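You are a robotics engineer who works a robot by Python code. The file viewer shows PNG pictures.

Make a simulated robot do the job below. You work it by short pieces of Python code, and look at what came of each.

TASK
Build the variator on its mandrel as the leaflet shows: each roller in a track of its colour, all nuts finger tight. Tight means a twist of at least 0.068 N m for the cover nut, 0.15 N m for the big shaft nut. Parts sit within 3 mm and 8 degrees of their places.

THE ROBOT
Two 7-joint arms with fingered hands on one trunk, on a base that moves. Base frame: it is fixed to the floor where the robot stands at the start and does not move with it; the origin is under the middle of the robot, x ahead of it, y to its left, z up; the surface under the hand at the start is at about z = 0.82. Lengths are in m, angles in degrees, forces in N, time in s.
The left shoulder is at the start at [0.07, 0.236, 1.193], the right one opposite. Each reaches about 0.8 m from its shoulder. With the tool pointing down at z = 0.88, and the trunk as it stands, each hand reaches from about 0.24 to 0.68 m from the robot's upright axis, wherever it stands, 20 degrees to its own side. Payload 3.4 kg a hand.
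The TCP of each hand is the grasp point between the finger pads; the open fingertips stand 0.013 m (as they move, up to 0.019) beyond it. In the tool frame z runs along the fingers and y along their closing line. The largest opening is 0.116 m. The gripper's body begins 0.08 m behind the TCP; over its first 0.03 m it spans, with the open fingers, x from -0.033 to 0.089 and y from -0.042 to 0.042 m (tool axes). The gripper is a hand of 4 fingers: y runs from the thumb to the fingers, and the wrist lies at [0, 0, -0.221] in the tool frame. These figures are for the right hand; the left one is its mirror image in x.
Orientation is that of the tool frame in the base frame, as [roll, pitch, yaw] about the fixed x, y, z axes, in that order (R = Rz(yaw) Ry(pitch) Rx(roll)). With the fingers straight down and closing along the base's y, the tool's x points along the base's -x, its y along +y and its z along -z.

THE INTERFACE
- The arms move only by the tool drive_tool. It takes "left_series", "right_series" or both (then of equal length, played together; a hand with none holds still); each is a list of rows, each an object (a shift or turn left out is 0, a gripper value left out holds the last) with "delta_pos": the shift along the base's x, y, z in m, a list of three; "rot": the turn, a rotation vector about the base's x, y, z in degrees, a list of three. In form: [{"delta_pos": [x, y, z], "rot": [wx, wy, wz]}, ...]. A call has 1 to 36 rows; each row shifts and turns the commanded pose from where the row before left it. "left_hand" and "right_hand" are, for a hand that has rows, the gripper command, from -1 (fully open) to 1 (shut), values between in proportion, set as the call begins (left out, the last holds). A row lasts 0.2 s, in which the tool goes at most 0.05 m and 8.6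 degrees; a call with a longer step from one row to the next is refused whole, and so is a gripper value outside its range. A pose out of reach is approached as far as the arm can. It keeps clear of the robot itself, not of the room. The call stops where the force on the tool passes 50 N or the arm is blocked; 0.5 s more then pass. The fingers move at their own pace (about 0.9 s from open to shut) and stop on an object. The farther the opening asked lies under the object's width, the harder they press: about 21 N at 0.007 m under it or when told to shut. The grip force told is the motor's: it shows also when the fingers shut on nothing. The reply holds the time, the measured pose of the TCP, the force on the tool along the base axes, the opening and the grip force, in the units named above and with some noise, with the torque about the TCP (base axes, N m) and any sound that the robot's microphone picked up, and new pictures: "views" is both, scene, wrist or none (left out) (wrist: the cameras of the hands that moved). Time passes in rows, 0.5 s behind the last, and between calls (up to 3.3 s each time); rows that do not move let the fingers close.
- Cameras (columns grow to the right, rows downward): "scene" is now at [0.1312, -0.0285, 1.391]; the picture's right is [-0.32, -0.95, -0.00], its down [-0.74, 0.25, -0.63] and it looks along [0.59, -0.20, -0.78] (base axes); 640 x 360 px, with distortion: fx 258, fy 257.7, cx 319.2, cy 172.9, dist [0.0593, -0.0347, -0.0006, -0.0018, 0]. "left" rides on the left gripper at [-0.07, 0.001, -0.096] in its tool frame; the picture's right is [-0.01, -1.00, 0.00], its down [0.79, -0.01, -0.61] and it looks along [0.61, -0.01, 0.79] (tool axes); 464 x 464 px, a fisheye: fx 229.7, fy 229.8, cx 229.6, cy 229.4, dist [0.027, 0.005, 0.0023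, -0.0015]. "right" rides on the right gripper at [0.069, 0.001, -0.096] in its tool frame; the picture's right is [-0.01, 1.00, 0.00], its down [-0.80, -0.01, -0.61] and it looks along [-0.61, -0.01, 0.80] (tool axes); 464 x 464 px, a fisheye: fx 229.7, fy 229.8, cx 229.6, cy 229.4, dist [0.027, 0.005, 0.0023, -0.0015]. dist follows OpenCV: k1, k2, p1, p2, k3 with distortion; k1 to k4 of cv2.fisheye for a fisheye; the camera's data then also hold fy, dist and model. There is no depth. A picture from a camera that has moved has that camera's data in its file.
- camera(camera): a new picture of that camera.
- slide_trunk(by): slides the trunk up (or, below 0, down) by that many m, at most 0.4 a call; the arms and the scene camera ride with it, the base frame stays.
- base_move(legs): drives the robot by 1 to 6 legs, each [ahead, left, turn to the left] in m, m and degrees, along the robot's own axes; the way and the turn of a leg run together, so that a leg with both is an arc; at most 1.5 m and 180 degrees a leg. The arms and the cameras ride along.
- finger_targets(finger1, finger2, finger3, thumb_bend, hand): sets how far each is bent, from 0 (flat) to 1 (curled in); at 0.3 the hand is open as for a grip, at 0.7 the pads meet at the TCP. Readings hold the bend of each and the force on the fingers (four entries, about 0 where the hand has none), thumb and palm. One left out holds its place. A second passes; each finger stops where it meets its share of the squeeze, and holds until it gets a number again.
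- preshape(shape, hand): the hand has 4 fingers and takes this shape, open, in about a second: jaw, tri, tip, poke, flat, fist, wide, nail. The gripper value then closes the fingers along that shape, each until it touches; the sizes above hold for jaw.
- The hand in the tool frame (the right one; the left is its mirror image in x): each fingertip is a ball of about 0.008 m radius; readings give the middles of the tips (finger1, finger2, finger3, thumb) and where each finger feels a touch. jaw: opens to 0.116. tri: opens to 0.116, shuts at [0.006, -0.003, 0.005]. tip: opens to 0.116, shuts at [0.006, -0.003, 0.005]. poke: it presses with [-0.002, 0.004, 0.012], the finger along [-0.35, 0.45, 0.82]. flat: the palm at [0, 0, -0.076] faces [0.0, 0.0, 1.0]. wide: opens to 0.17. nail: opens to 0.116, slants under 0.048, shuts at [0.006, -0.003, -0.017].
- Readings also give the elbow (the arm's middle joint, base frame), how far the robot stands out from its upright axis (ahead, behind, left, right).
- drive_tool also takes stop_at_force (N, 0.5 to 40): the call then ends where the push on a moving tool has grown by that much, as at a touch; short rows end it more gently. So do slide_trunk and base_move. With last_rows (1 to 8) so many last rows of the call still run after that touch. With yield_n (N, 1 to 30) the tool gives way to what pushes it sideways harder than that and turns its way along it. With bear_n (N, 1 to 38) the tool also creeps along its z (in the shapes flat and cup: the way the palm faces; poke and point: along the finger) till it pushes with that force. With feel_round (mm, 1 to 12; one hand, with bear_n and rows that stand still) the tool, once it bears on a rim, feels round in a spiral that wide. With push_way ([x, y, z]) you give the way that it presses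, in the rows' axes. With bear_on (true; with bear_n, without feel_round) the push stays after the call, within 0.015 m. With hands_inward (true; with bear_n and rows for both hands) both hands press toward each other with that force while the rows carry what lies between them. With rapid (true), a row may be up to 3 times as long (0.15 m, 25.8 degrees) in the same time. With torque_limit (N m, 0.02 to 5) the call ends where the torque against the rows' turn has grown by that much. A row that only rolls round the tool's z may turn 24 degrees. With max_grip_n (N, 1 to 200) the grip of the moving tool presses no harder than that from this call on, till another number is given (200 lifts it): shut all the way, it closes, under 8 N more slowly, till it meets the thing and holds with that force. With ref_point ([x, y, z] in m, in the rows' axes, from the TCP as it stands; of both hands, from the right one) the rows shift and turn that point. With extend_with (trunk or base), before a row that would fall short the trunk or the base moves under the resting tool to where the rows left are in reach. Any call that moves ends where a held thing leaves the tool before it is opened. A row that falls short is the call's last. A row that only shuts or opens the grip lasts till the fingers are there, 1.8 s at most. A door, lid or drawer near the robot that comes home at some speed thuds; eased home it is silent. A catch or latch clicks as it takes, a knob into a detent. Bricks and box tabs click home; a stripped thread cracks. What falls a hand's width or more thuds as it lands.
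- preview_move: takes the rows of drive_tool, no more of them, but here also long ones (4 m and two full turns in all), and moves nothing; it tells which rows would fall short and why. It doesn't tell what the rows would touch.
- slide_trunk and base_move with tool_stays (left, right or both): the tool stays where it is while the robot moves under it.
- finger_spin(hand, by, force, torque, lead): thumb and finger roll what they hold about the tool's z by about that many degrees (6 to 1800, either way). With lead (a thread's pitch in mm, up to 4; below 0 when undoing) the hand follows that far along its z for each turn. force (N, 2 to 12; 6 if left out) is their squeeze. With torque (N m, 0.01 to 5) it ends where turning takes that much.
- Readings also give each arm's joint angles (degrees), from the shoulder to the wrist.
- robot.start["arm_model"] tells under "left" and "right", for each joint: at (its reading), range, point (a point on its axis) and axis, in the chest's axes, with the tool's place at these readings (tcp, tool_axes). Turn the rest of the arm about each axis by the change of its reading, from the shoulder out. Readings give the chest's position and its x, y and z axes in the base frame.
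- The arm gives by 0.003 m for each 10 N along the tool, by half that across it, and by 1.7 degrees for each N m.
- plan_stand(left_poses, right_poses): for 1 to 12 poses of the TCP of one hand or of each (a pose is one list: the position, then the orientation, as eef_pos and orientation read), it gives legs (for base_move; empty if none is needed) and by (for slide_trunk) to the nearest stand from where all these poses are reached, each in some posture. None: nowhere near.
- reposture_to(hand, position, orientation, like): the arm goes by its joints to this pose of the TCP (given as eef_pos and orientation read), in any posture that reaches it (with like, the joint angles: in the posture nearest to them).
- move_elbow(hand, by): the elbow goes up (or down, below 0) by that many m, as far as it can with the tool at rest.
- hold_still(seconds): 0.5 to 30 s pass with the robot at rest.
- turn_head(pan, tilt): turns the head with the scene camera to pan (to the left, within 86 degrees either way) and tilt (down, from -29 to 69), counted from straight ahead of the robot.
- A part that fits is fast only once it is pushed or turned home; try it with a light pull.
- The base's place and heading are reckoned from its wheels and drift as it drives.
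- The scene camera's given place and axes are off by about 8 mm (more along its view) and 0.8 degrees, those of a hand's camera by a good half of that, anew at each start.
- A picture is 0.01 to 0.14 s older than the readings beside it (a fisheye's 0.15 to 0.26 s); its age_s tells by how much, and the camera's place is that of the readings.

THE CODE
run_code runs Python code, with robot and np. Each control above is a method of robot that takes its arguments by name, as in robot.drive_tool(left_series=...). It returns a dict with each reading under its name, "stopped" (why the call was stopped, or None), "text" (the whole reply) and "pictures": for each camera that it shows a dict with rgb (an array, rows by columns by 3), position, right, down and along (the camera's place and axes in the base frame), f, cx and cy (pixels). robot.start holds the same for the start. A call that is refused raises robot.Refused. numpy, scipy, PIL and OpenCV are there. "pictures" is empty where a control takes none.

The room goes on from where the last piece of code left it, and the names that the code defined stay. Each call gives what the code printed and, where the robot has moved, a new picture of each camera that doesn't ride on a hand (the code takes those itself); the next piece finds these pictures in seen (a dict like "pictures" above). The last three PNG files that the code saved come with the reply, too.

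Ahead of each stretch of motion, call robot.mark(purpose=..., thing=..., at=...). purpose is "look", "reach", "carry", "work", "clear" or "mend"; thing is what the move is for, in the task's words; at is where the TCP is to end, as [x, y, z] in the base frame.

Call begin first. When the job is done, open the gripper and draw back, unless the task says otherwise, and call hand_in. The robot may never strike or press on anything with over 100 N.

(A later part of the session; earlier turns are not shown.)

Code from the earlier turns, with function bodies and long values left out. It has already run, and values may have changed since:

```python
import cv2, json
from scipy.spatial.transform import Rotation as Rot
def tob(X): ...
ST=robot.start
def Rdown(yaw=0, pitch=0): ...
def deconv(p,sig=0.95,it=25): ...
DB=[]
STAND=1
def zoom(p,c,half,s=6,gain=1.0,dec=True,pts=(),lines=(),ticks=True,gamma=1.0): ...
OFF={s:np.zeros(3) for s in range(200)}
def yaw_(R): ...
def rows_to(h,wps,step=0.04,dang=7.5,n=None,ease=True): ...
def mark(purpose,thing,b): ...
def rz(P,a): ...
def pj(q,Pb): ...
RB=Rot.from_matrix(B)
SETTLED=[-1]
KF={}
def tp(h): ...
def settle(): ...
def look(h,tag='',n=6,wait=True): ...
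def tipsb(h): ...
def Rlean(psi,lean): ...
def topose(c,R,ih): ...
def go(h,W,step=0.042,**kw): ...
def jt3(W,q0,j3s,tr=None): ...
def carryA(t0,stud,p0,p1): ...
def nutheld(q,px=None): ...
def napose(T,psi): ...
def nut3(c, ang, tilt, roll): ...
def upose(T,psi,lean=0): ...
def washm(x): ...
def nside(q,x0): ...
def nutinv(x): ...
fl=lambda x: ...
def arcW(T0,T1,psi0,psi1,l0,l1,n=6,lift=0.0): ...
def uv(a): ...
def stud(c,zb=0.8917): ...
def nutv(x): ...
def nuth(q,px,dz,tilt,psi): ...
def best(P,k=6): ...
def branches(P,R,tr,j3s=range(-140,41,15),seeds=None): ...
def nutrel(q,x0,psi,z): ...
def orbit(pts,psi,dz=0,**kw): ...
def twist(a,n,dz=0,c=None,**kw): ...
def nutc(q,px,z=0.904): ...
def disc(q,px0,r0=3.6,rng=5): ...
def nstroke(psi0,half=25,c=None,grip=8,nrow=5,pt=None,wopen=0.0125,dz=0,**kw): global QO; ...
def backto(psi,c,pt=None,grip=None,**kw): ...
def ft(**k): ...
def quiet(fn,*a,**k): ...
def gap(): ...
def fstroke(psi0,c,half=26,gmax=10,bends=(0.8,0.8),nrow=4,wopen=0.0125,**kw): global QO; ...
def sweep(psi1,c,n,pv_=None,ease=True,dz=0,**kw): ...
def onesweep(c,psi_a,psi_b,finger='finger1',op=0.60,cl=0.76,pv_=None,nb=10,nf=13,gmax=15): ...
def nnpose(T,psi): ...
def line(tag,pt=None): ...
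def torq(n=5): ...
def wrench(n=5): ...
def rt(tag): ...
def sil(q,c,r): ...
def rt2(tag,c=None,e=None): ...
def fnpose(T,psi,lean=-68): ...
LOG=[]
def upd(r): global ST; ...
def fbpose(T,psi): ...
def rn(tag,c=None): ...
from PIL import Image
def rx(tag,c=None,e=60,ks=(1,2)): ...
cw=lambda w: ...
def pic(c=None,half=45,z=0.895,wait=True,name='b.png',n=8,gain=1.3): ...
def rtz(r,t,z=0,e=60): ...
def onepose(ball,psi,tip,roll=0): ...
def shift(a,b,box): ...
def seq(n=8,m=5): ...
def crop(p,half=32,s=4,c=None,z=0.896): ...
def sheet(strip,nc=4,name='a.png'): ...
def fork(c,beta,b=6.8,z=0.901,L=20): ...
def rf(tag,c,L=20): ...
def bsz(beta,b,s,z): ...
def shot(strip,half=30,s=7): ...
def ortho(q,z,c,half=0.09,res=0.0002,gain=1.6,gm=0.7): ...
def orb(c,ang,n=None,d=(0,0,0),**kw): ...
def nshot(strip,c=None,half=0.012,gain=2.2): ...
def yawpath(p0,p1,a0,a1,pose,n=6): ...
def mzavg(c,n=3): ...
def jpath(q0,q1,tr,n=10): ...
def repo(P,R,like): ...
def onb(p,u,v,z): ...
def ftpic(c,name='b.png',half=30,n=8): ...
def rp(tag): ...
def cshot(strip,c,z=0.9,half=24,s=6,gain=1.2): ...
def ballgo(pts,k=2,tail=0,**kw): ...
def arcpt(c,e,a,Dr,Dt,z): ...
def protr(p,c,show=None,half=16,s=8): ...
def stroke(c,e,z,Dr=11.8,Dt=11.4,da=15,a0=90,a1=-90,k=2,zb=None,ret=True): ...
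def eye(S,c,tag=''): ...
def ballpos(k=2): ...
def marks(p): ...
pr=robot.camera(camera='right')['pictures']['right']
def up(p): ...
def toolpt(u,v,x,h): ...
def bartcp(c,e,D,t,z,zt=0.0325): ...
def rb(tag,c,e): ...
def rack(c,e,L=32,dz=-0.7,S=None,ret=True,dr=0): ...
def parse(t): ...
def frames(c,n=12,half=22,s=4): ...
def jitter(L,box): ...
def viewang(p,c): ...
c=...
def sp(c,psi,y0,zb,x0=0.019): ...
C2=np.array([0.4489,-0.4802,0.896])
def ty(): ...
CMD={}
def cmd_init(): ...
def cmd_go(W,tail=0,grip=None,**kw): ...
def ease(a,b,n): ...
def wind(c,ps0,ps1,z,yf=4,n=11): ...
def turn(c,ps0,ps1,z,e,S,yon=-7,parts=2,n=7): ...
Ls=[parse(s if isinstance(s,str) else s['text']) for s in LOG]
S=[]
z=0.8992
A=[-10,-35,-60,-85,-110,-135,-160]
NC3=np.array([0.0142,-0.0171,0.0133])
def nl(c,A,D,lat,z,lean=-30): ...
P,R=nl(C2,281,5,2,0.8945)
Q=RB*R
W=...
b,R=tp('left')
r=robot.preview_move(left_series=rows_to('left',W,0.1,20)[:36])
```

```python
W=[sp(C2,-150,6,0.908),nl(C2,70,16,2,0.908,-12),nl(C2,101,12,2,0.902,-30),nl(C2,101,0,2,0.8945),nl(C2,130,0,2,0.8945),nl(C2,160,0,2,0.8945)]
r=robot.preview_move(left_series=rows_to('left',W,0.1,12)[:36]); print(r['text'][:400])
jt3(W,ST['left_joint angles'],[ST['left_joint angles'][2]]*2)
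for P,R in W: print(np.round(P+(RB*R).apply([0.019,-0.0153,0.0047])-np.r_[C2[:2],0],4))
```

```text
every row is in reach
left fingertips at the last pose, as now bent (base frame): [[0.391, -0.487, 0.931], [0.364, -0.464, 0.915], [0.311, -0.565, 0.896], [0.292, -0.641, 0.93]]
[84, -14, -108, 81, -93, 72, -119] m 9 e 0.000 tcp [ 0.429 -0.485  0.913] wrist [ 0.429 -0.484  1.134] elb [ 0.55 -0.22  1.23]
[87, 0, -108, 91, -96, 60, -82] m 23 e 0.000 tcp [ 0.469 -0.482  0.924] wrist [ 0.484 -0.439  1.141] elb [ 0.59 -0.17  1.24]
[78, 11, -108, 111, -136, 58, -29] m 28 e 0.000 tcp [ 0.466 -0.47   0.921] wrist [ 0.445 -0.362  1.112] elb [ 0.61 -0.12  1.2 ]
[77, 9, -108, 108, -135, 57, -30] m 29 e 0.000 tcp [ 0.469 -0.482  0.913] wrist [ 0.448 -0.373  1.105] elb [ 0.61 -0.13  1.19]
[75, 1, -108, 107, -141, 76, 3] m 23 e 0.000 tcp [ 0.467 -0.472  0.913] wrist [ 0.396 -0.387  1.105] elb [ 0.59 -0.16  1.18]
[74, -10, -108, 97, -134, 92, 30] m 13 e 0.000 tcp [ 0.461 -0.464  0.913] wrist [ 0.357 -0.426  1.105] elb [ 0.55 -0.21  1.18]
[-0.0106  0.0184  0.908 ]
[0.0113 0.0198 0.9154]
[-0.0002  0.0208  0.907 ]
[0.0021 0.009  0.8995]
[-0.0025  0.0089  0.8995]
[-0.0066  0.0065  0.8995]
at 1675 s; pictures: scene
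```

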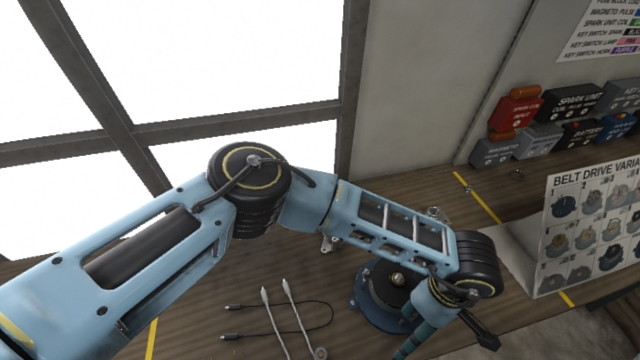

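```python
mark('reach','cover nut',nl(C2,101,9,2,0.8948)[0])
W=[sp(C2,-155,6,0.906),nl(C2,65,15,2,0.908,-12),nl(C2,95,13,2,0.901,-27),nl(C2,101,9.5,2,0.8950)]
quiet(go,'left',W,step=0.012,dang=8,tail=2,max_grip_n=200); KF.clear(); settle(); cmd_init()
def rn3(tag,c,A):
    F=tob(ST['left_mean force'] if 'left_mean force' in ST else ST['left_contact_force']); M=tob(ST['left_moment']); b,R=tp('left'); Q=RB*R; e,l=uv(A),uv(A-90); o=np.r_[c[:2],0]
    Mz=M[2]-np.cross(np.r_[c[:2]-b[:2],0],F)[2]; T=np.array(ST['left_fingertips'][2]); tc=(ST.get('left_touch') or [None]*4)[2]; f=lambda v:'(%.1f %.1f %.4f)'%(v@e*1e3,v@l*1e3,v[2])
    print(tag,'t%.1f'%ST['t'],'F(%.1f %.1f %.1f) Mz %.3f'%(F@e,F@l,F[2],Mz),'ff',ST['left_finger forces'][2],'tip',np.round(T[1:]*1e3,1),'ball',f(b+Q.apply(T)-o),'nail',f(b+Q.apply(T+[-0.0048,-0.0018,0.0086])-o),'' if tc is None else 'touch '+f(b+Q.apply(tc)-o)+str(np.round((np.array(tc)-T)*1e3,1)),ST['stopped'] or ''); return np.array([F@e,F@l,F[2],Mz])
def top(S,c,tag='',half=14,gain=1.3):
    SETTLED[0]=ST['t']; p=look('left',n=6); q=deconv(p,0.85,6); im=zoom(q,pj(p,np.r_[c[:2],0.8977])[0],half,200/half,gain=gain,gamma=0.75,ticks=False).copy(); cv2.putText(im,'%.0f %s'%(ST['t'],tag),(2,12),0,0.45,(255,255,0),1); S.append(im); return p
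rn3('hover',C2,101); print(ST['left_bend'],ST['left_joint angles'])
p=pic(C2,36,0.897,wait=False)
```

```text
hover t1678.4 F(-0.2 -0.0 0.1) Mz -0.033 ff 0.0 tip [-15.2   4.9] ball (18.3 1.2 0.8977) nail (9.9 -0.5 0.8927)  
[0.01, 0.0, 0.65, 0.0] [76.1, 10.5, -108.4, 110.9, -138.0, 59.2, -28.2]
at 1678 s; pictures: scene, b.png
```

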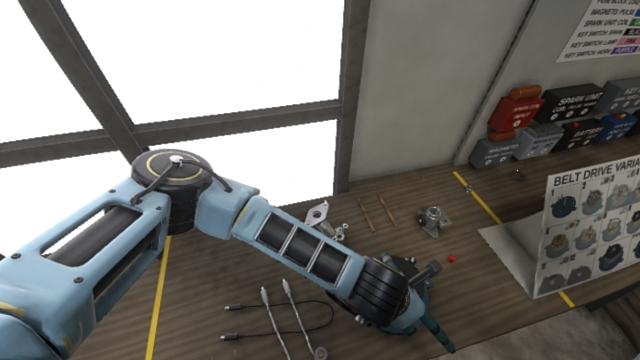

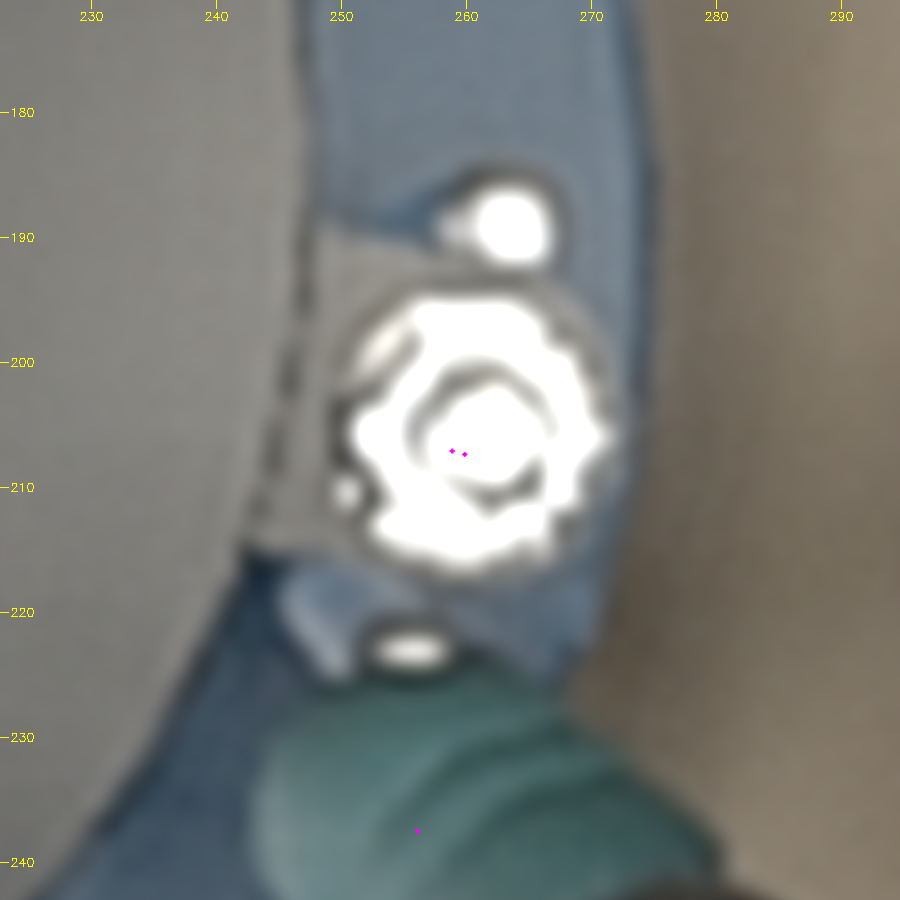

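```python
def cmd_d(d,n=1,tail=2,**kw):
    return cmd_go([(CMD['P']+np.asarray(d)*(k+1)/n,CMD['R']) for k in range(n)],tail=tail,**kw)
def AL(A,de,dl,dz=0): return bsz(A,de,-dl,dz)
C2v=C2+AL(101,-0.6,-1.2); A=101; S=[]
mark('work','cover nut',nl(C2v,A,0,2,0.8945)[0])
cmd_d(AL(A,-2.5,1.4,2.0),2); rn3('near',C2v,A); top(S,C2v)
for k in range(6):
    cmd_d(AL(A,-1.5,0)); F=rn3('in',C2v,A); top(S,C2v,'%.0fN'%F[0])
    if F[0]>5 or (F[0]>1.5 and ST['left_finger forces'][2]<0.5): break
sheet(S,4)
```

```text
near t1679.2 F(-0.0 0.2 -0.0) Mz -0.011 ff 0.0 tip [-15.2   4.9] ball (17.2 4.0 0.9000) nail (8.7 2.2 0.8950)  
in t1680.0 F(0.0 -0.0 0.1) Mz -0.040 ff 0.1 tip [-15.2   4.9] ball (15.2 4.1 0.9009) nail (6.7 2.3 0.8959)  
in t1680.8 F(0.6 0.1 -0.0) Mz -0.009 ff 0.9 tip [-15.2   4.9] ball (13.4 4.3 0.9015) nail (5.0 2.5 0.8964) touch (3.8 3.0 0.8957)[-5.4 -1.3  9.8] 
in t1681.5 F(0.8 0.2 -0.3) Mz -0.004 ff 0.5 tip [-13.1   4.1] ball (11.3 6.4 0.9015) nail (2.8 4.6 0.8964) touch (3.9 3.2 0.8980)[-4.7 -3.2  6.7] 
in t1682.2 F(0.1 0.3 0.4) Mz -0.047 ff 0.3 tip [-13.1   4.1] ball (10.3 8.4 0.9019) nail (1.8 6.7 0.8969) touch (3.1 4.2 0.8980)[-4.2 -4.3  7. ] 
in t1682.9 F(0.7 0.2 0.8) Mz 0.014 ff 1.2 tip [-12.2   4.1] ball (9.7 7.6 0.9019) nail (1.2 5.8 0.8968) touch (2.8 4.0 0.8986)[-4.3 -3.6  6.3] 
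in t1683.6 F(2.0 1.3 0.8) Mz -0.011 ff 2.1 tip [-11.4   3.2] ball (8.2 8.7 0.9021) nail (-0.2 6.9 0.8970) touch (3.7 3.7 0.8978)[-1.8 -5.   5.9]
at 1684 s; pictures: scene, a.png
```

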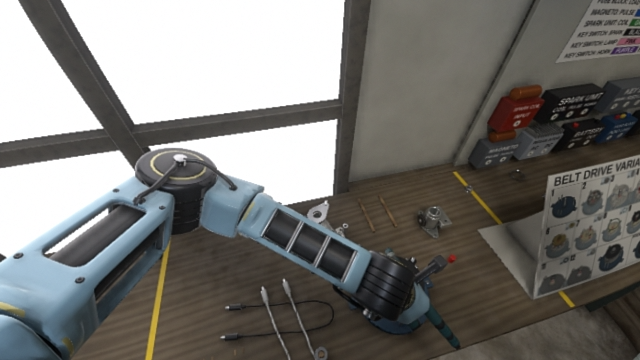

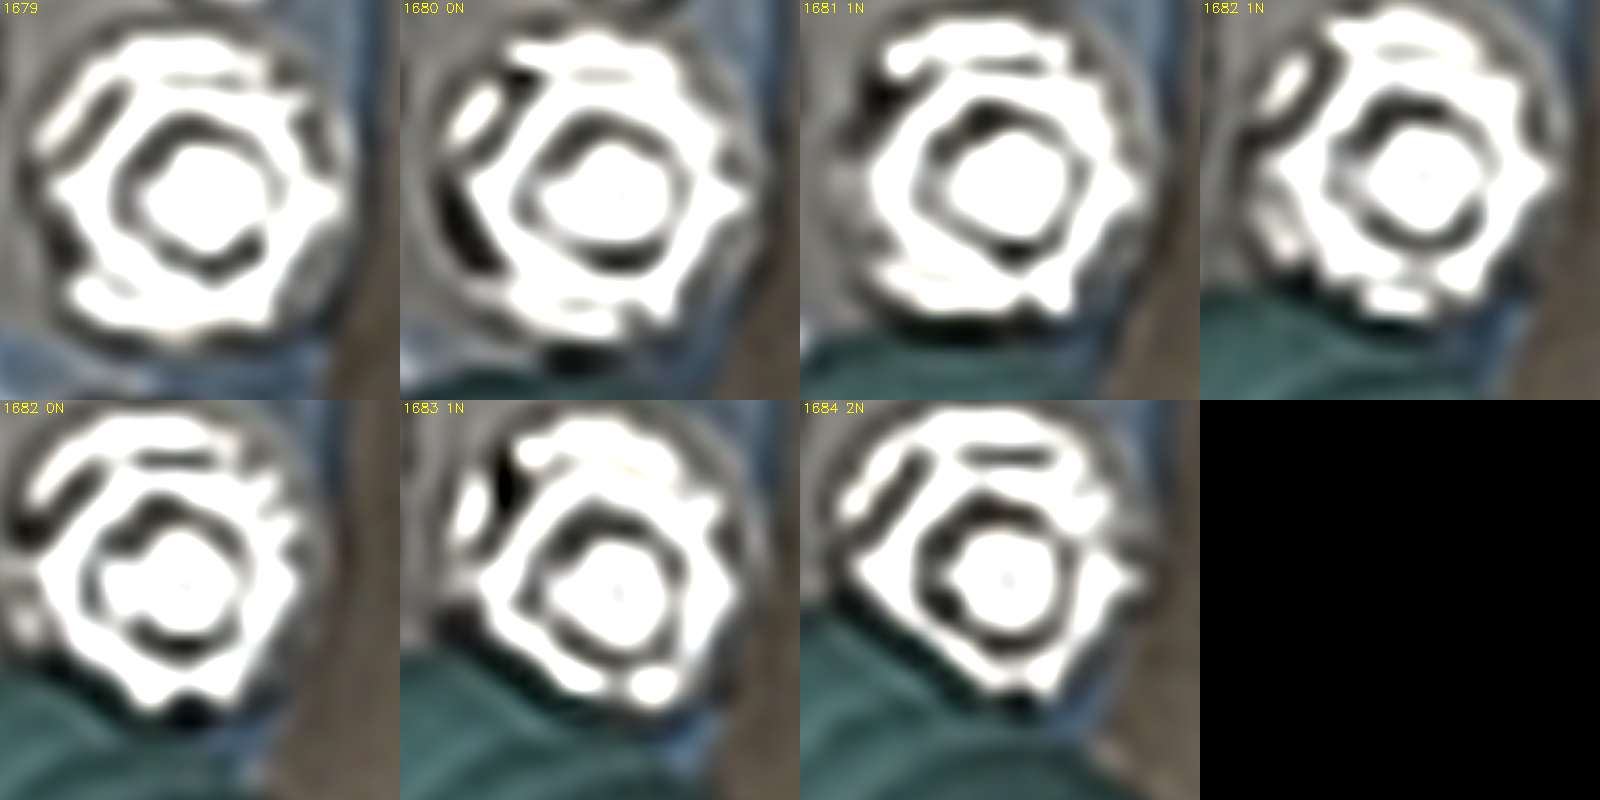

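```python
S=[]
cmd_d(AL(A,10.5,-0.5,0),2,tail=0); cmd_d(AL(A,0,-1.0,-1.4),1,tail=2); rn3('back',C2v,A)
cmd_d(AL(A,-3.0,0),2); rn3('near',C2v,A); top(S,C2v)
for k in range(6):
    cmd_d(AL(A,-1.5,0)); F=rn3('in',C2v,A); top(S,C2v,'%.0fN'%F[0])
    if F[0]>9 or (F[0]>1.5 and ST['left_finger forces'][2]<0.5) or ST['left_fingertips'][2][1]>-0.0125: break
sheet(S,4)
```

```text
back t1685.2 F(-0.1 -0.2 -0.4) Mz -0.002 ff 0.0 tip [-12.6   4.7] ball (17.5 6.6 0.8995) nail (9.1 4.8 0.8944)  
near t1686.1 F(-0.2 -0.7 0.2) Mz 0.016 ff 0.0 tip [-12.6   4.7] ball (14.8 6.5 0.8989) nail (6.4 4.7 0.8939)  
in t1686.8 F(0.0 -0.3 0.6) Mz -0.000 ff 0.0 tip [-12.6   4.7] ball (13.1 7.0 0.8990) nail (4.7 5.2 0.8939)  
in t1687.5 F(1.4 0.2 0.0) Mz 0.017 ff 1.4 tip [-12.6   4.7] ball (12.7 6.6 0.8993) nail (4.2 4.8 0.8943) touch (3.7 3.9 0.8956)[-5.9 -2.7  7.7] 
in t1688.2 F(4.2 0.6 -0.5) Mz 0.010 ff 4.3 tip [-12.6   4.2] ball (12.1 6.2 0.8996) nail (3.6 4.5 0.8946) touch (3.9 4.5 0.8963)[-5.4 -1.8  7. ] 
in t1688.9 F(5.1 0.4 0.7) Mz 0.032 ff 4.9 tip [-10.7   3. ] ball (11.8 7.3 0.9012) nail (3.3 5.5 0.8962) touch (4.5 3.3 0.8974)[-4.4 -4.   6.9]
at 1689 s; pictures: scene, a.png
```

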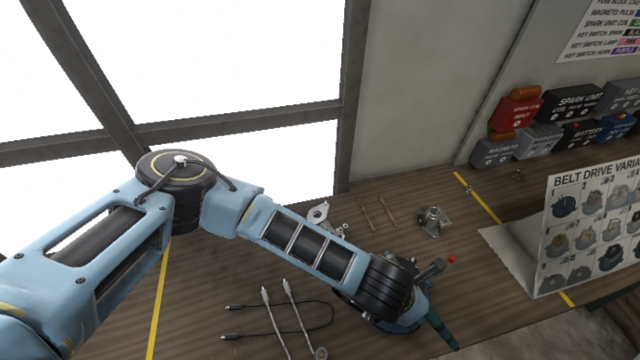

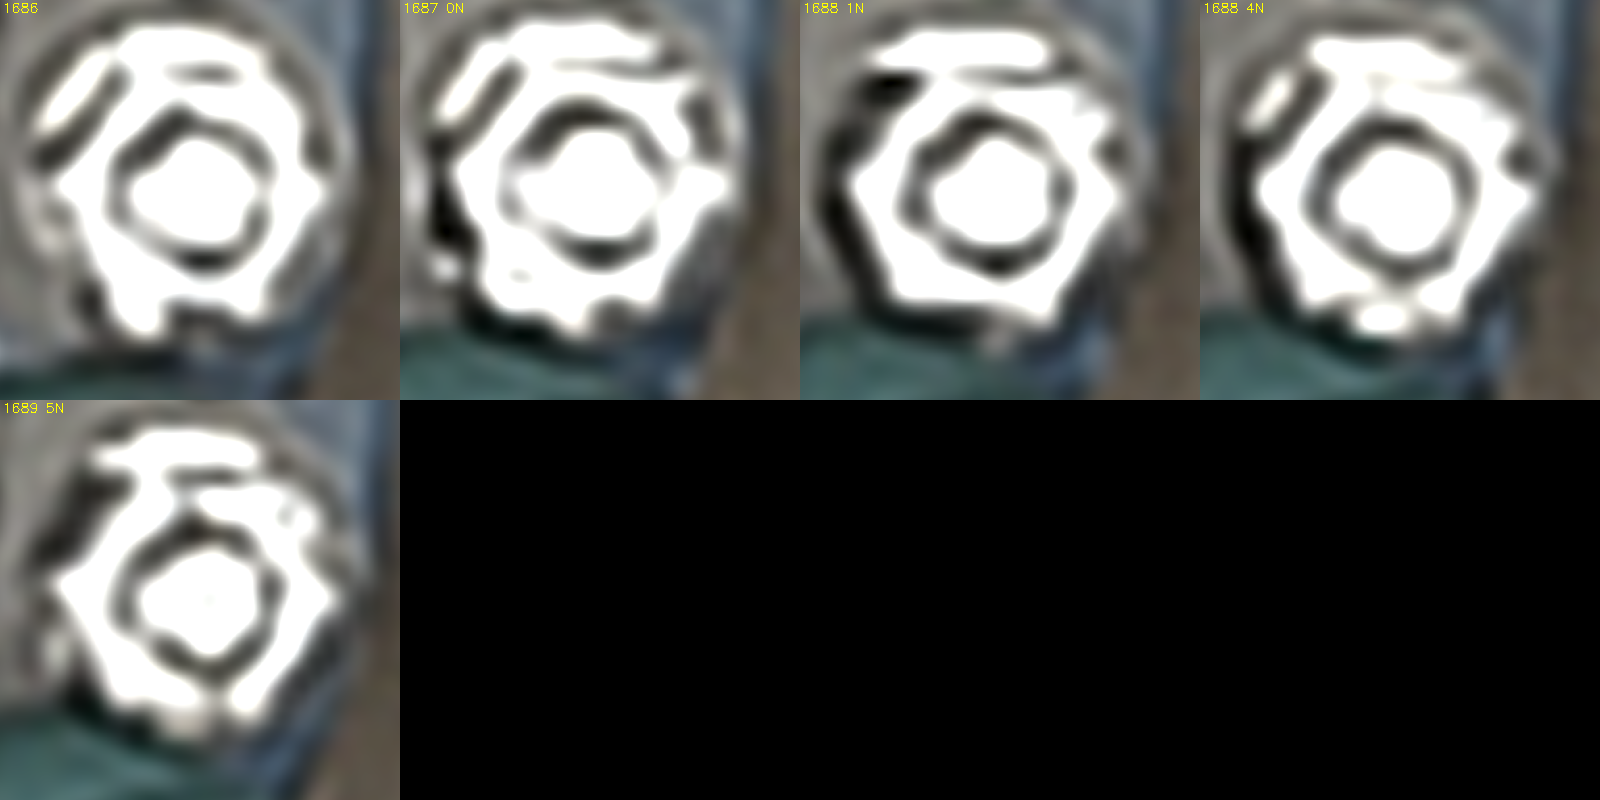

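```python
cmd_d(AL(A,12,-2,4),2,tail=1); rn3('back',C2v,A)
SETTLED[0]=ST['t']; p=look('left',n=4); tb=tipsb('left')
Image.fromarray(zoom(p,(232,232),230,2,gain=1.3,gamma=0.7,pts=[pj(p,t)[0] for t in tb])).save('a.png')
Image.fromarray(cv2.resize(up(pr)[440:700,700:900],None,fx=3,fy=3,interpolation=cv2.INTER_CUBIC)).save('b.png')
c=[(d['id'],d['st']['left_shape'],d['st']['left_bend'][1]) for d in DB if d['cam']=='left' and 'left_bend' in d['st'] and d['st']['left_bend'][1]<0.45 and d['st']['left_bend'][1]>0.05]
print(c[:60]); print(ST['left_fingertips'])
```

```text
back t1689.8 F(-0.1 0.5 0.9) Mz 0.016 ff 0.0 tip [-13.2   4.2] ball (20.4 4.4 0.9044) nail (11.9 2.7 0.8994)  
Traceback (most recent call last):
  File "code667", line 5, in <module>
    c=[(d['id'],d['st']['left_shape'],d['st']['left_bend'][1]) for d in DB if d['cam']=='left' and 'left_bend' in d['st'] and d['st']['left_bend'][1]<0.45 and d['st']['left_bend'][1]>0.05]
                                                                                                                  ~^^^^^^
KeyError: 'st'
at 1690 s; pictures: scene, a.png, b.png
```

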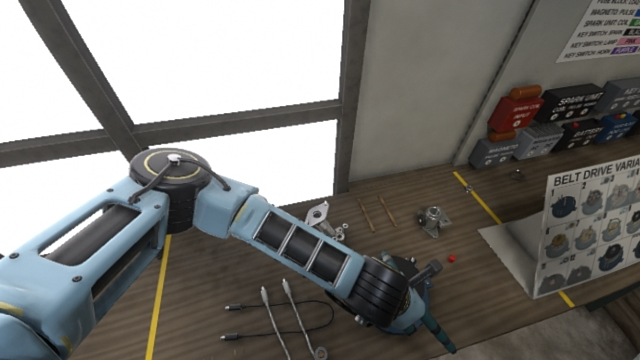

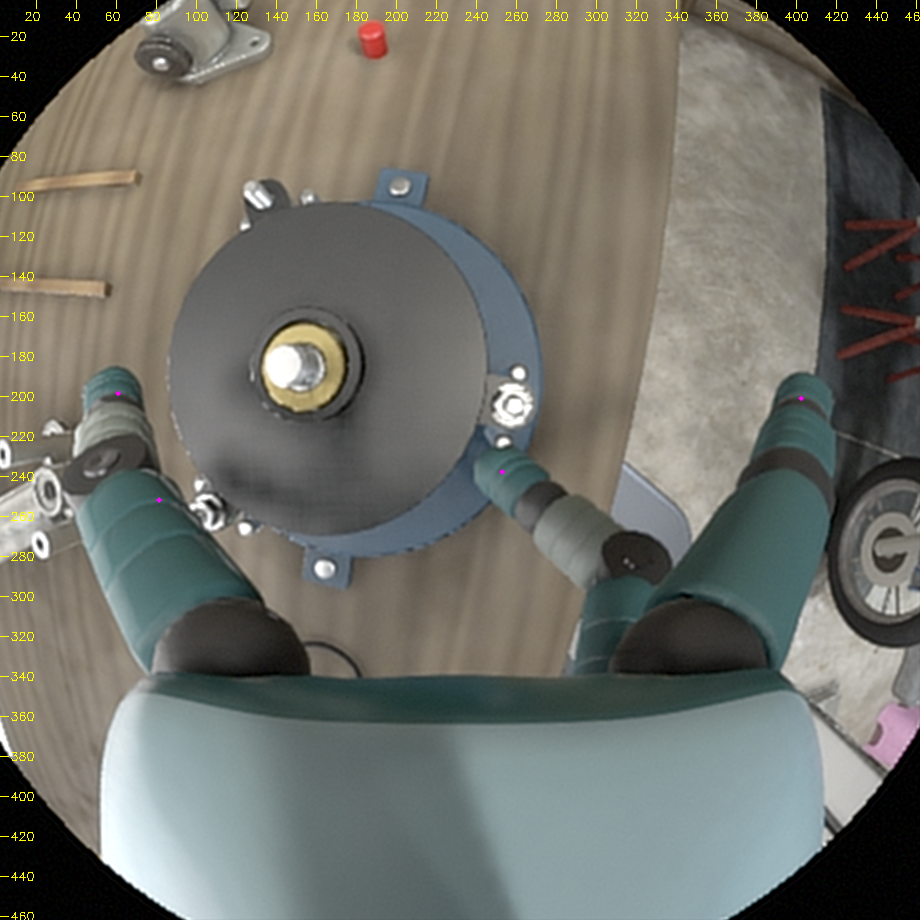

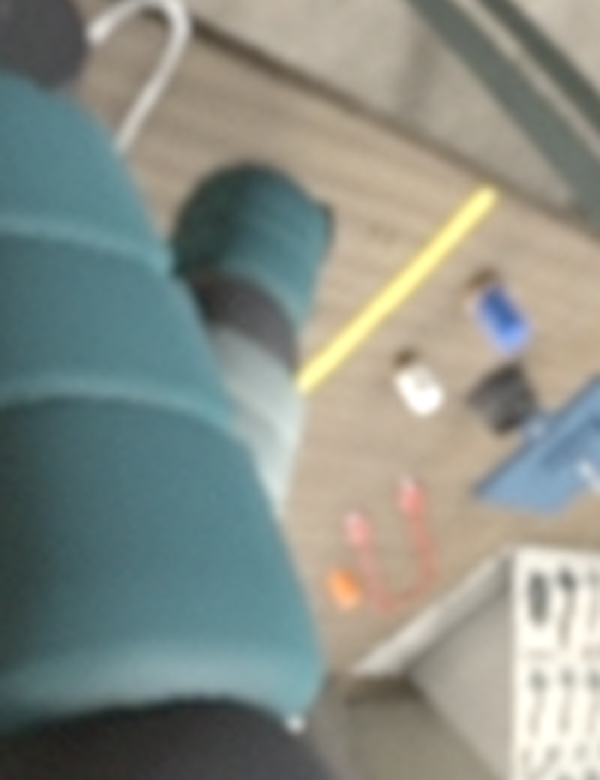

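```python
for nm,(u,v,x,h) in dict(rball=(785/2,521/2,-0.019,'right'),rdip=(782/2,552/2,-0.019,'right'),rmid=(777/2,590/2,-0.019,'right'),lt=(404,201,-0.019,'left'),ltdip=(402.5,214,-0.019,'left'),ltpip=(394,246,-0.019,'left')).items():
    print(nm,np.round(toolpt(u,v,x,h)[0],1))
c=[(d['id'],d['st']['left_shape'],d['st']['left_bend']) for d in DB if d['cam']=='left' and 'st' in d and 'left_bend' in d['st'] and 0.05<d['st']['left_bend'][0]<0.42]
print(c[:40])
S=[]
for i,_,bd in c[:1]+c[len(c)//2:len(c)//2+1]+c[-1:]:
    im=zoom(DB[i],(110,225),75,4,gain=1.4,gamma=0.7).copy(); cv2.putText(im,'%d %.2f'%(i,bd[0]),(30,40),0,0.6,(255,255,0),1); S.append(im); print(i,DB[i]['st']['left_fingertips'][0])
if S: sheet(S,3)
```

```text
rball [-19.   99.3 -13.9]
rdip [-19.   91.  -25.8]
rmid [-19.   82.3 -38.3]
lt [-19.  -99.5  -1.6]
ltdip [-19.  -87.5 -15.6]
ltpip [-19.  -65.1 -39.5]
[(11, 'tri', [0.3, 0.3, 0.3, 0.3]), (14, 'tri', [0.33, 0.33, 0.33, 0.33]), (17, 'fingers', [0.24, 0.87, 0.23, 0.17]), (20, 'fingers', [0.24, 1.0, 0.23, 0.17]), (23, 'fingers', [0.24, 1.0, 0.23, 0.17]), (24, 'fingers', [0.25, 1.0, 0.38, 0.4]), (25, 'fingers', [0.22, 1.0, 0.45, 0.41]), (26, 'fingers', [0.4, 1.0, 0.52, 0.6]), (27, 'fingers', [0.24, 1.0, 0.32, 0.21]), (29, 'fingers', [0.24, 1.0, 0.23, 0.22]), (30, 'fingers', [0.3, 1.0, 0.32, 0.31]), (31, 'fingers', [0.32, 1.0, 0.33, 0.36]), (32, 'fingers', [0.31, 1.0, 0.34, 0.35]), (33, 'fingers', [0.33, 1.0, 0.36, 0.33]), (37, 'wide', [0.41, 0.33, 0.32, 0.41]), (38, 'wide', [0.41, 0.33, 0.32, 0.41]), (39, 'wide', [0.41, 0.33, 0.33, 0.41]), (48, 'wide', [0.21, 0.22, 0.21, 0.26]), (51, 'fingers', [0.09, 0.53, 0.53, 0.14]), (52, 'fingers', [0.09, 0.53, 0.53, 0.14]), (53, 'fingers', [0.09, 0.53, 0.53, 0.14]), (54, 'fingers', [0.09, 0.64, 0.63, 0.14]), (55, 'fingers',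 [0.09, 0.64, 0.63, 0.14]), (56, 'fingers', [0.09, 0.65, 0.63, 0.14]), (58, 'fingers', [0.09, 0.64, 0.63, 0.14]), (59, 'fingers', [0.09, 0.56, 0.56, 0.14]), (137, 'fingers', [0.23, 0.63, 0.62, 0.0]), (138, 'fingers', [0.35, 0.63, 0.62, 0.0]), (139, 'fingers', [0.35, 0.67, 0.66, 0.0]), (140, 'fingers', [0.35, 0.67, 0.66, 0.0]), (141, 'fingers', [0.35, 0.67, 0.66, 0.0]), (142, 'fingers', [0.35, 0.67, 0.66, 0.0]), (143, 'fingers', [0.35, 0.63, 0.63, 0.0]), (145, 'fingers', [0.35, 0.63, 0.63, 0.0]), (191, 'wide', [0.29, 0.3, 0.3, 0.26]), (192, 'wide', [0.29, 0.29, 0.3, 0.26]), (193, 'fingers', [0.32, 0.32, 0.39, 0.41]), (194, 'fingers', [0.36, 0.38, 0.39, 0.38]), (195, 'wide', [0.28, 0.28, 0.29, 0.31]), (196, 'wide', [0.28, 0.28, 0.29, 0.31])]
11 [-0.0192, 0.066, 0.005]
143 [-0.0186, 0.0589, 0.0041]
473 [-0.0193, 0.0652, 0.0053]
at 1690 s; pictures: a.png
```

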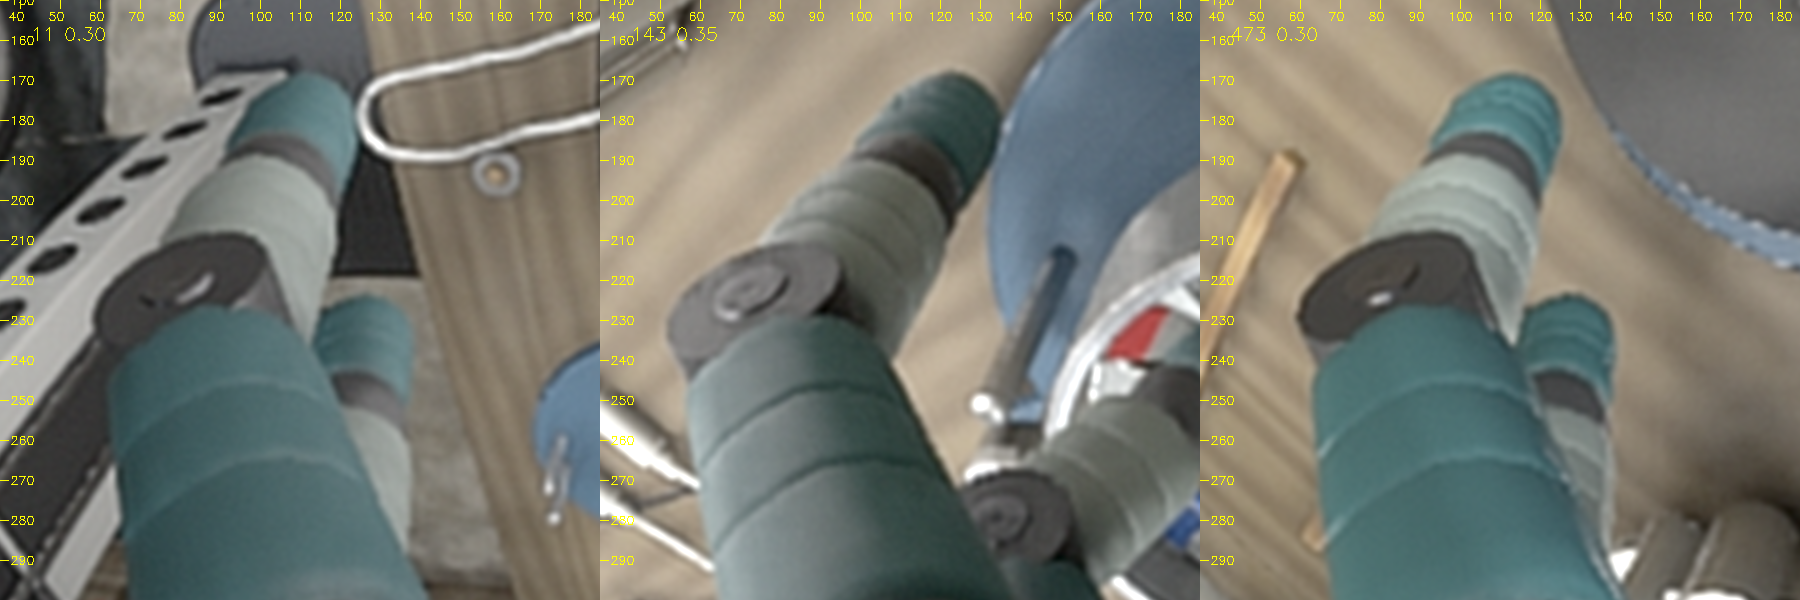

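```python
print([np.round(toolpt(u,v,-0.019,'left')[0],1) for u,v in ((111,182),(105,197),(86,232))])
def noff(sig): s=np.radians(sig); return np.array([0,6*np.sin(s)-6.4*np.cos(s),6*np.cos(s)+6.4*np.sin(s)])*1e-3
TT=np.array([-0.019,-0.0765,-0.0015]); NT4=TT+noff(-22)
def jaw(c,A,D,z,lat=0):
    """thumb nail edge D mm from the stud toward azimuth A, lat mm to the clockwise side"""
    R=Rdown(A-90); return topose(np.r_[c[:2],z]+bsz(A,D,-lat,0),R,NT4),R
def rj(tag,c,A=None,k=3):
    F=tob(ST['left_mean force'] if 'left_mean force' in ST else ST['left_contact_force']); M=tob(ST['left_moment']); b,R=tp('left'); Q=RB*R; A=yaw_(R)+90 if A is None else A; e,l=uv(A),uv(A-90); o=np.r_[c[:2],0]
    Mz=M[2]-np.cross(np.r_[c[:2]-b[:2],0],F)[2]; T=np.array(ST['left_fingertips'][k]); tc=(ST.get('left_touch') or [None]*4)[k]; f=lambda v:'(%.1f %.1f %.4f)'%(v@e*1e3,v@l*1e3,v[2])
    print(tag,'t%.1f A%.0f'%(ST['t'],A),'F(%.1f %.1f %.1f) Mz %.3f'%(F@e,F@l,F[2],Mz),'ff',ST['left_finger forces'][4 if k==3 else k],'tip',np.round(T[1:]*1e3,1),'ball',f(b+Q.apply(T)-o),'' if tc is None else 'touch '+f(b+Q.apply(tc)-o)+str(np.round((np.array(tc)-T)*1e3,1)),ST['stopped'] or ''); return np.array([F@e,F@l,F[2],Mz])
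b,R=tp('left')
W=[(b+AL(101,25,0,20),Rlean(-70,-15)),jaw(C2v,90,25,0.925),jaw(C2v,125,20,0.915),jaw(C2v,158,14,0.905)]
r=robot.preview_move(left_series=rows_to('left',W+[jaw(C2v,158,-8,0.8958),jaw(C2v,125,-8,0.8958),jaw(C2v,95,-8,0.8958)],0.1,12)[:36]); print(r['text'][:300])
jt3(W,ST['left_joint angles'],[ST['left_joint angles'][2]]*2)
```

```text
[array([-19. ,  67. ,  13.5]), array([-19. ,  62.3,  -3.8]), array([-19.,  58., -32.])]
every row is in reach
left fingertips at the last pose, as now bent (base frame): [[0.339, -0.403, 0.907], [0.302, -0.397, 0.908], [0.287, -0.502, 0.892], [0.314, -0.586, 0.907]]
[88, 5, -108, 108, -112, 67, -25] m 28 e 0.000 tcp [ 0.459 -0.447  0.938] wrist [ 0.44  -0.393  1.151] elb [ 0.6  -0.15  1.24]
[86, 7, -108, 113, -101, 75, 43] m 30 e 0.000 tcp [ 0.429 -0.371  0.927] wrist [ 0.429 -0.371  1.148] elb [ 0.61 -0.14  1.23]
[83, -6, -108, 106, -102, 76, 84] m 17 e 0.000 tcp [ 0.372 -0.406  0.917] wrist [ 0.372 -0.406  1.138] elb [ 0.58 -0.19  1.22]
[80, -18, -108, 89, -99, 75, 113] m 5 e 0.000 tcp [ 0.349 -0.462  0.907] wrist [ 0.349 -0.462  1.128] elb [ 0.54 -0.23  1.21]
at 1690 s; pictures: scene
```

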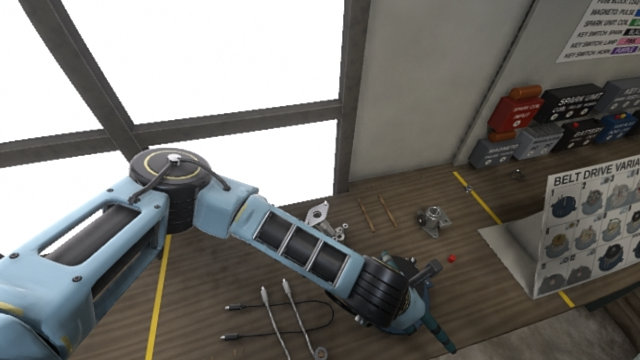

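```python
TT=np.array([-0.019,-0.0745,0.0005]); NT4=TT+noff(-23)
mark('reach','cover nut',jaw(C2v,158,9,0.8958)[0])
quiet(go,'left',[(b+AL(101,25,0,25),Rlean(-70,-15))],step=0.02); KF.clear()
r=ft(finger1=0.6,finger2=0.6,thumb_bend=0.2)
quiet(go,'left',[jaw(C2v,90,28,0.93),jaw(C2v,125,22,0.918),jaw(C2v,158,14,0.904)],step=0.03,dang=8,tail=2); KF.clear(); settle(); cmd_init(); rj('hover',C2v); print(ST['left_bend'],ST['left_fingertips'],ST['left_joint angles'])
p=pic(C2v,36,0.897,wait=False)
```

```text
ft t=1692.6 ff [0.0, 0.0, 0.0, 0.1, 0.1, 0.1] tips [[-0.0188, 0.0492, 0.0079], [0.0189, 0.0528, 0.0098], [0.0189, -0.0132, 0.0042], [-0.0189, -0.0747, 0.0005]] 
  >> stops so far: 2, the hardest at 64 N
hover t1697.4 A158 F(0.1 -0.2 -0.2) Mz 0.024 ff 0.0 tip [-74.7   0.5] ball (21.8 -3.1 0.9072)  
[0.6, 0.6, 0.67, 0.25] [[-0.0191, 0.0226, 0.005], [0.0185, 0.0226, 0.005], [0.0189, -0.0132, 0.0042], [-0.0189, -0.0747, 0.0005]] [56.4, -13.7, -92.6, 89.9, -122.8, 95.1, 105.6]
at 1697 s; pictures: scene, b.png
```

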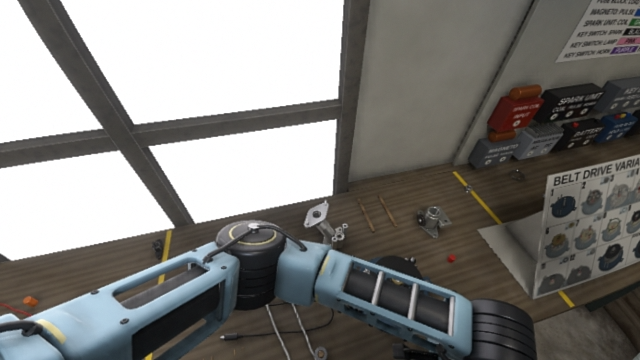

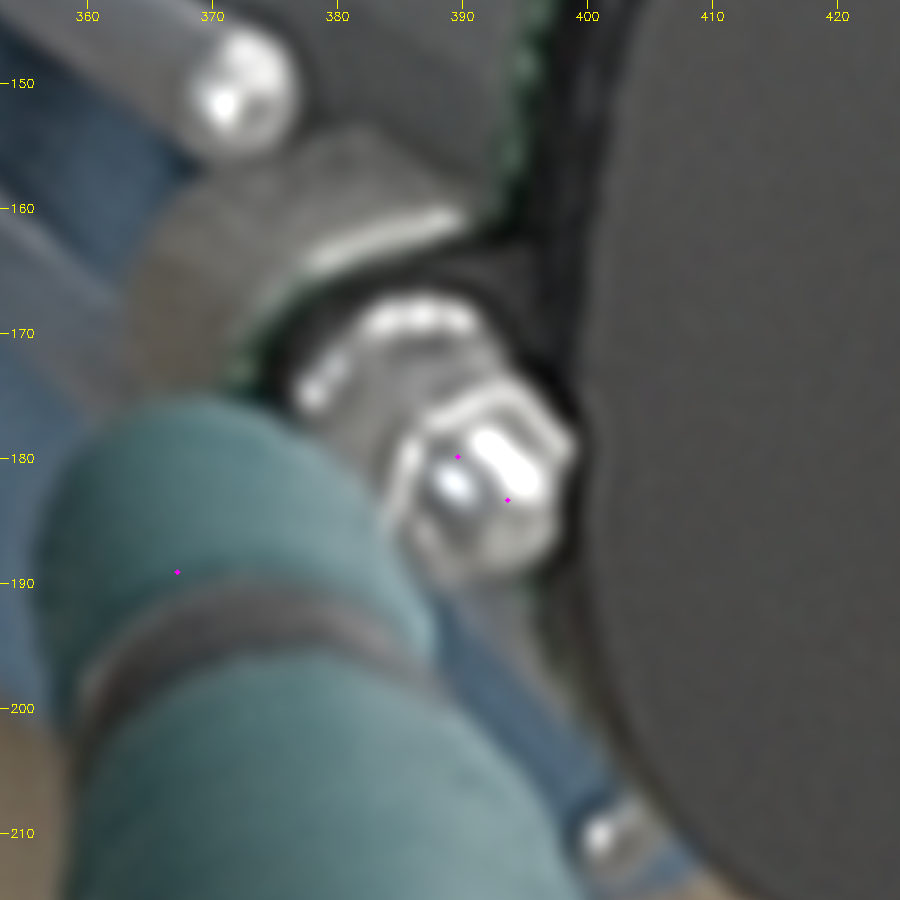

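```python
A=158; C2w=C2v+AL(A,0,-1.2); S=[]
def side(S,c,tag='',half=18,gain=1.4):
    SETTLED[0]=ST['t']; p=look('left',n=6); q=deconv(p,0.85,6); im=ortho(q,0.8977,c,0.011,0.011/150,gain,0.75).copy(); cv2.putText(im,'%.0f %s'%(ST['t'],tag),(2,12),0,0.45,(255,255,0),1); S.append(im); return p
mark('work','cover nut',jaw(C2w,100,0,0.8958)[0])
cmd_d(AL(A,-3,3.2,-8.2),3,tail=1); rj('low',C2w); cmd_d(AL(A,-3.5,0),2); rj('near',C2w); side(S,C2w)
for k in range(7):
    cmd_d(AL(A,-2.0,0)); F=rj('in',C2w); side(S,C2w,'%.0fN'%F[0])
    if F[0]>9 or (F[0]>1.5 and ST['left_finger forces'][4]<0.5): break
sheet(S,4)
```

```text
low t1698.4 A158 F(0.2 0.6 -0.3) Mz -0.078 ff 0.0 tip [-74.7   0.5] ball (17.1 2.3 0.9017)  
near t1699.2 A158 F(-0.3 -0.3 -0.1) Mz 0.040 ff 0.0 tip [-74.7   0.5] ball (13.9 2.4 0.8998)  
in t1700.4 A158 F(1.8 -0.2 0.7) Mz 0.067 ff 3.4 tip [-75.1   1.3] ball (11.1 3.4 0.8996) touch (3.0 0.2 0.8959)[ 3.2 -8.1  3.8] 
in t1701.2 A158 F(4.2 0.4 0.3) Mz -0.043 ff 3.9 tip [-73.2   1.9] ball (12.9 3.7 0.8994) touch (3.1 -0.1 0.8954)[ 3.8 -9.8  4. ] 
in t1701.9 A158 F(4.5 -0.5 1.3) Mz 0.055 ff 5.0 tip [-73.2   1.9] ball (12.6 3.6 0.8995) touch (3.8 0.1 0.8946)[ 3.5 -8.8  4.9] 
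in t1702.6 A158 F(6.4 -0.2 2.0) Mz -0.006 ff 6.6 tip [-73.   2.] ball (12.4 3.3 0.8987) touch (5.3 0.4 0.8942)[ 2.9 -7.1  4.5] 
in t1703.3 A158 F(7.6 0.3 2.6) Mz 0.069 ff 8.5 tip [-71.6   3.2] ball (11.3 2.4 0.8973) touch (3.1 -1.0 0.8931)[ 3.4 -8.2  4.3] 
in t1704.1 A158 F(9.7 1.3 3.7) Mz -0.035 ff 10.2 tip [-70.    3.3] ball (11.9 3.4 0.8986) touch (3.5 -0.4 0.8937)[ 3.8 -8.4  5. ]
at 1704 s; pictures: scene, a.png
```

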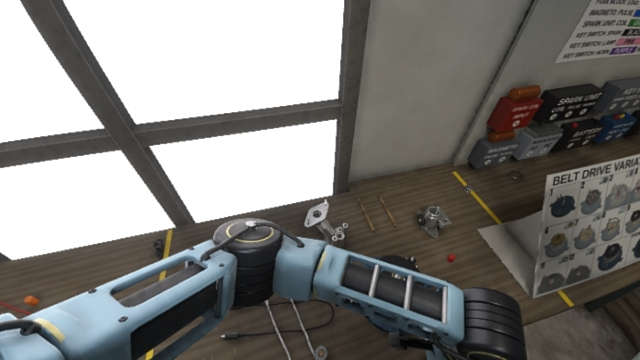

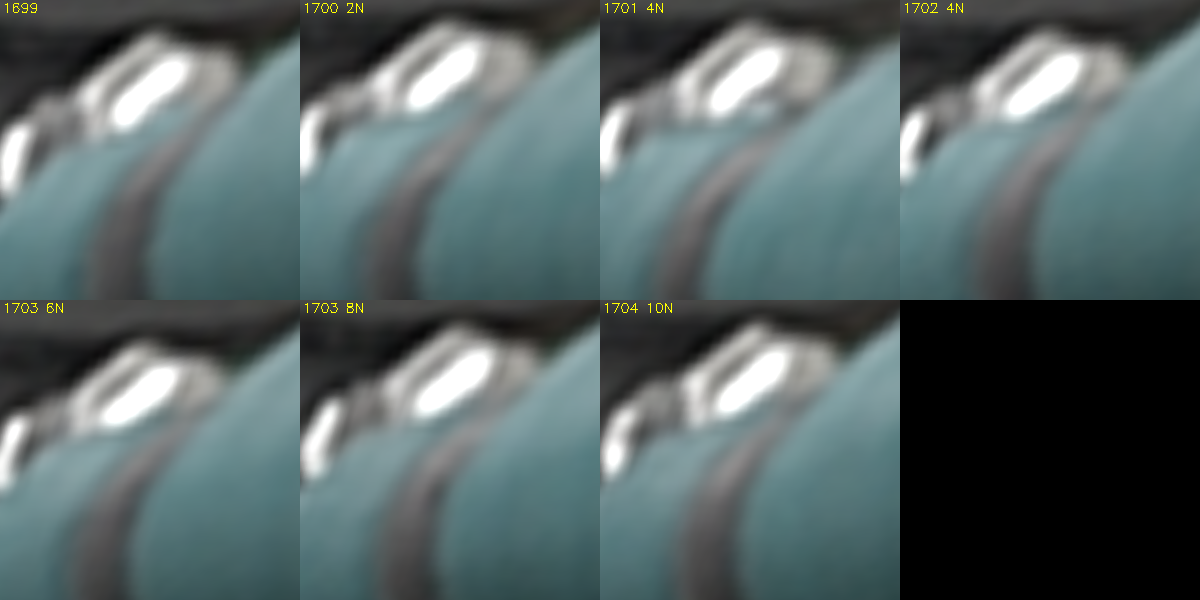

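```python
def cmd_orb(c,ang,n=1,d=(0,0,0),tail=2,**kw):
    P0,R0=CMD['P'].copy(),CMD['R']; o=np.r_[c[:2],P0[2]]; W=[]
    for k in range(1,n+1):
        a=ang*k/n; W.append((o+rz(P0-o,a)+np.asarray(d)*k/n,Rot.from_euler('z',a,degrees=True)*R0))
    return cmd_go(W,tail=tail,**kw)
S=[]
cmd_d(AL(A,-2.5,0,2.2),2); F=rj('in',C2w)
cmd_d(AL(A,-2.0,0,1.0),1); F=rj('in',C2w); side(S,C2w,'%.0fN'%F[0])
if ST['left_finger forces'][4]>5:
  for k in range(7):
    cmd_orb(C2w,-8,2); F=rj('orb',C2w); side(S,C2w,'%.0fN'%F[0])
    if ST['left_finger forces'][4]<0.5*np.linalg.norm(F[:3]) or F[0]<5 or F[0]>22: break
sheet(S,4)
```

```text
in t1704.9 A158 F(9.9 0.3 0.9) Mz 0.018 ff 10.4 tip [-68.7   4.8] ball (11.0 2.0 0.8980) touch (3.9 0.5 0.8951)[ 1.5 -7.1  2.9] 
in t1705.6 A158 F(11.4 -0.0 1.9) Mz 0.062 ff 11.7 tip [-66.1   4.2] ball (12.5 2.3 0.8988) touch (4.6 0.4 0.8949)[ 1.9 -7.9  3.9] 
orb t1706.6 A150 F(12.0 -1.4 2.7) Mz 0.117 ff 12.5 tip [-65.9   4.7] ball (12.2 2.0 0.8990) touch (4.4 1.6 0.8959)[ 0.4 -7.8  3. ] 
orb t1707.4 A142 F(11.2 -0.4 0.8) Mz 0.020 ff 10.7 tip [-65.9   4.7] ball (12.3 1.7 0.8990) touch (4.1 2.3 0.8952)[-0.6 -8.2  3.8] 
orb t1708.4 A134 F(9.5 0.1 1.4) Mz 0.089 ff 9.7 tip [-66.2   4.9] ball (12.0 2.5 0.8995) touch (3.8 2.9 0.8957)[-0.3 -8.2  3.8] 
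orb t1709.7 A126 F(8.8 -0.3 0.3) Mz 0.098 ff 8.4 tip [-66.2   4.9] ball (12.6 2.4 0.8989) touch (4.4 4.1 0.8948)[-1.7 -8.2  4.1] 
orb t1710.6 A119 F(9.8 -1.0 0.8) Mz 0.028 ff 9.5 tip [-66.8   5.2] ball (11.8 1.4 0.8990) touch (4.5 2.2 0.8952)[-0.8 -7.3  3.8] 
orb t1711.5 A110 F(9.7 -2.1 1.0) Mz 0.061 ff 9.3 tip [-66.8   5.2] ball (13.3 0.6 0.8985) touch (6.5 1.3 0.8947)[-0.7 -6.8  3.8] 
orb t1712.5 A102 F(10.6 -3.2 0.9) Mz 0.094 ff 10.8 tip [-66.8   5.2] ball (12.6 0.4 0.8986) touch (5.3 0.8 0.8952)[-0.4 -7.3  3.4]
at 1712 s; pictures: scene, a.png
```

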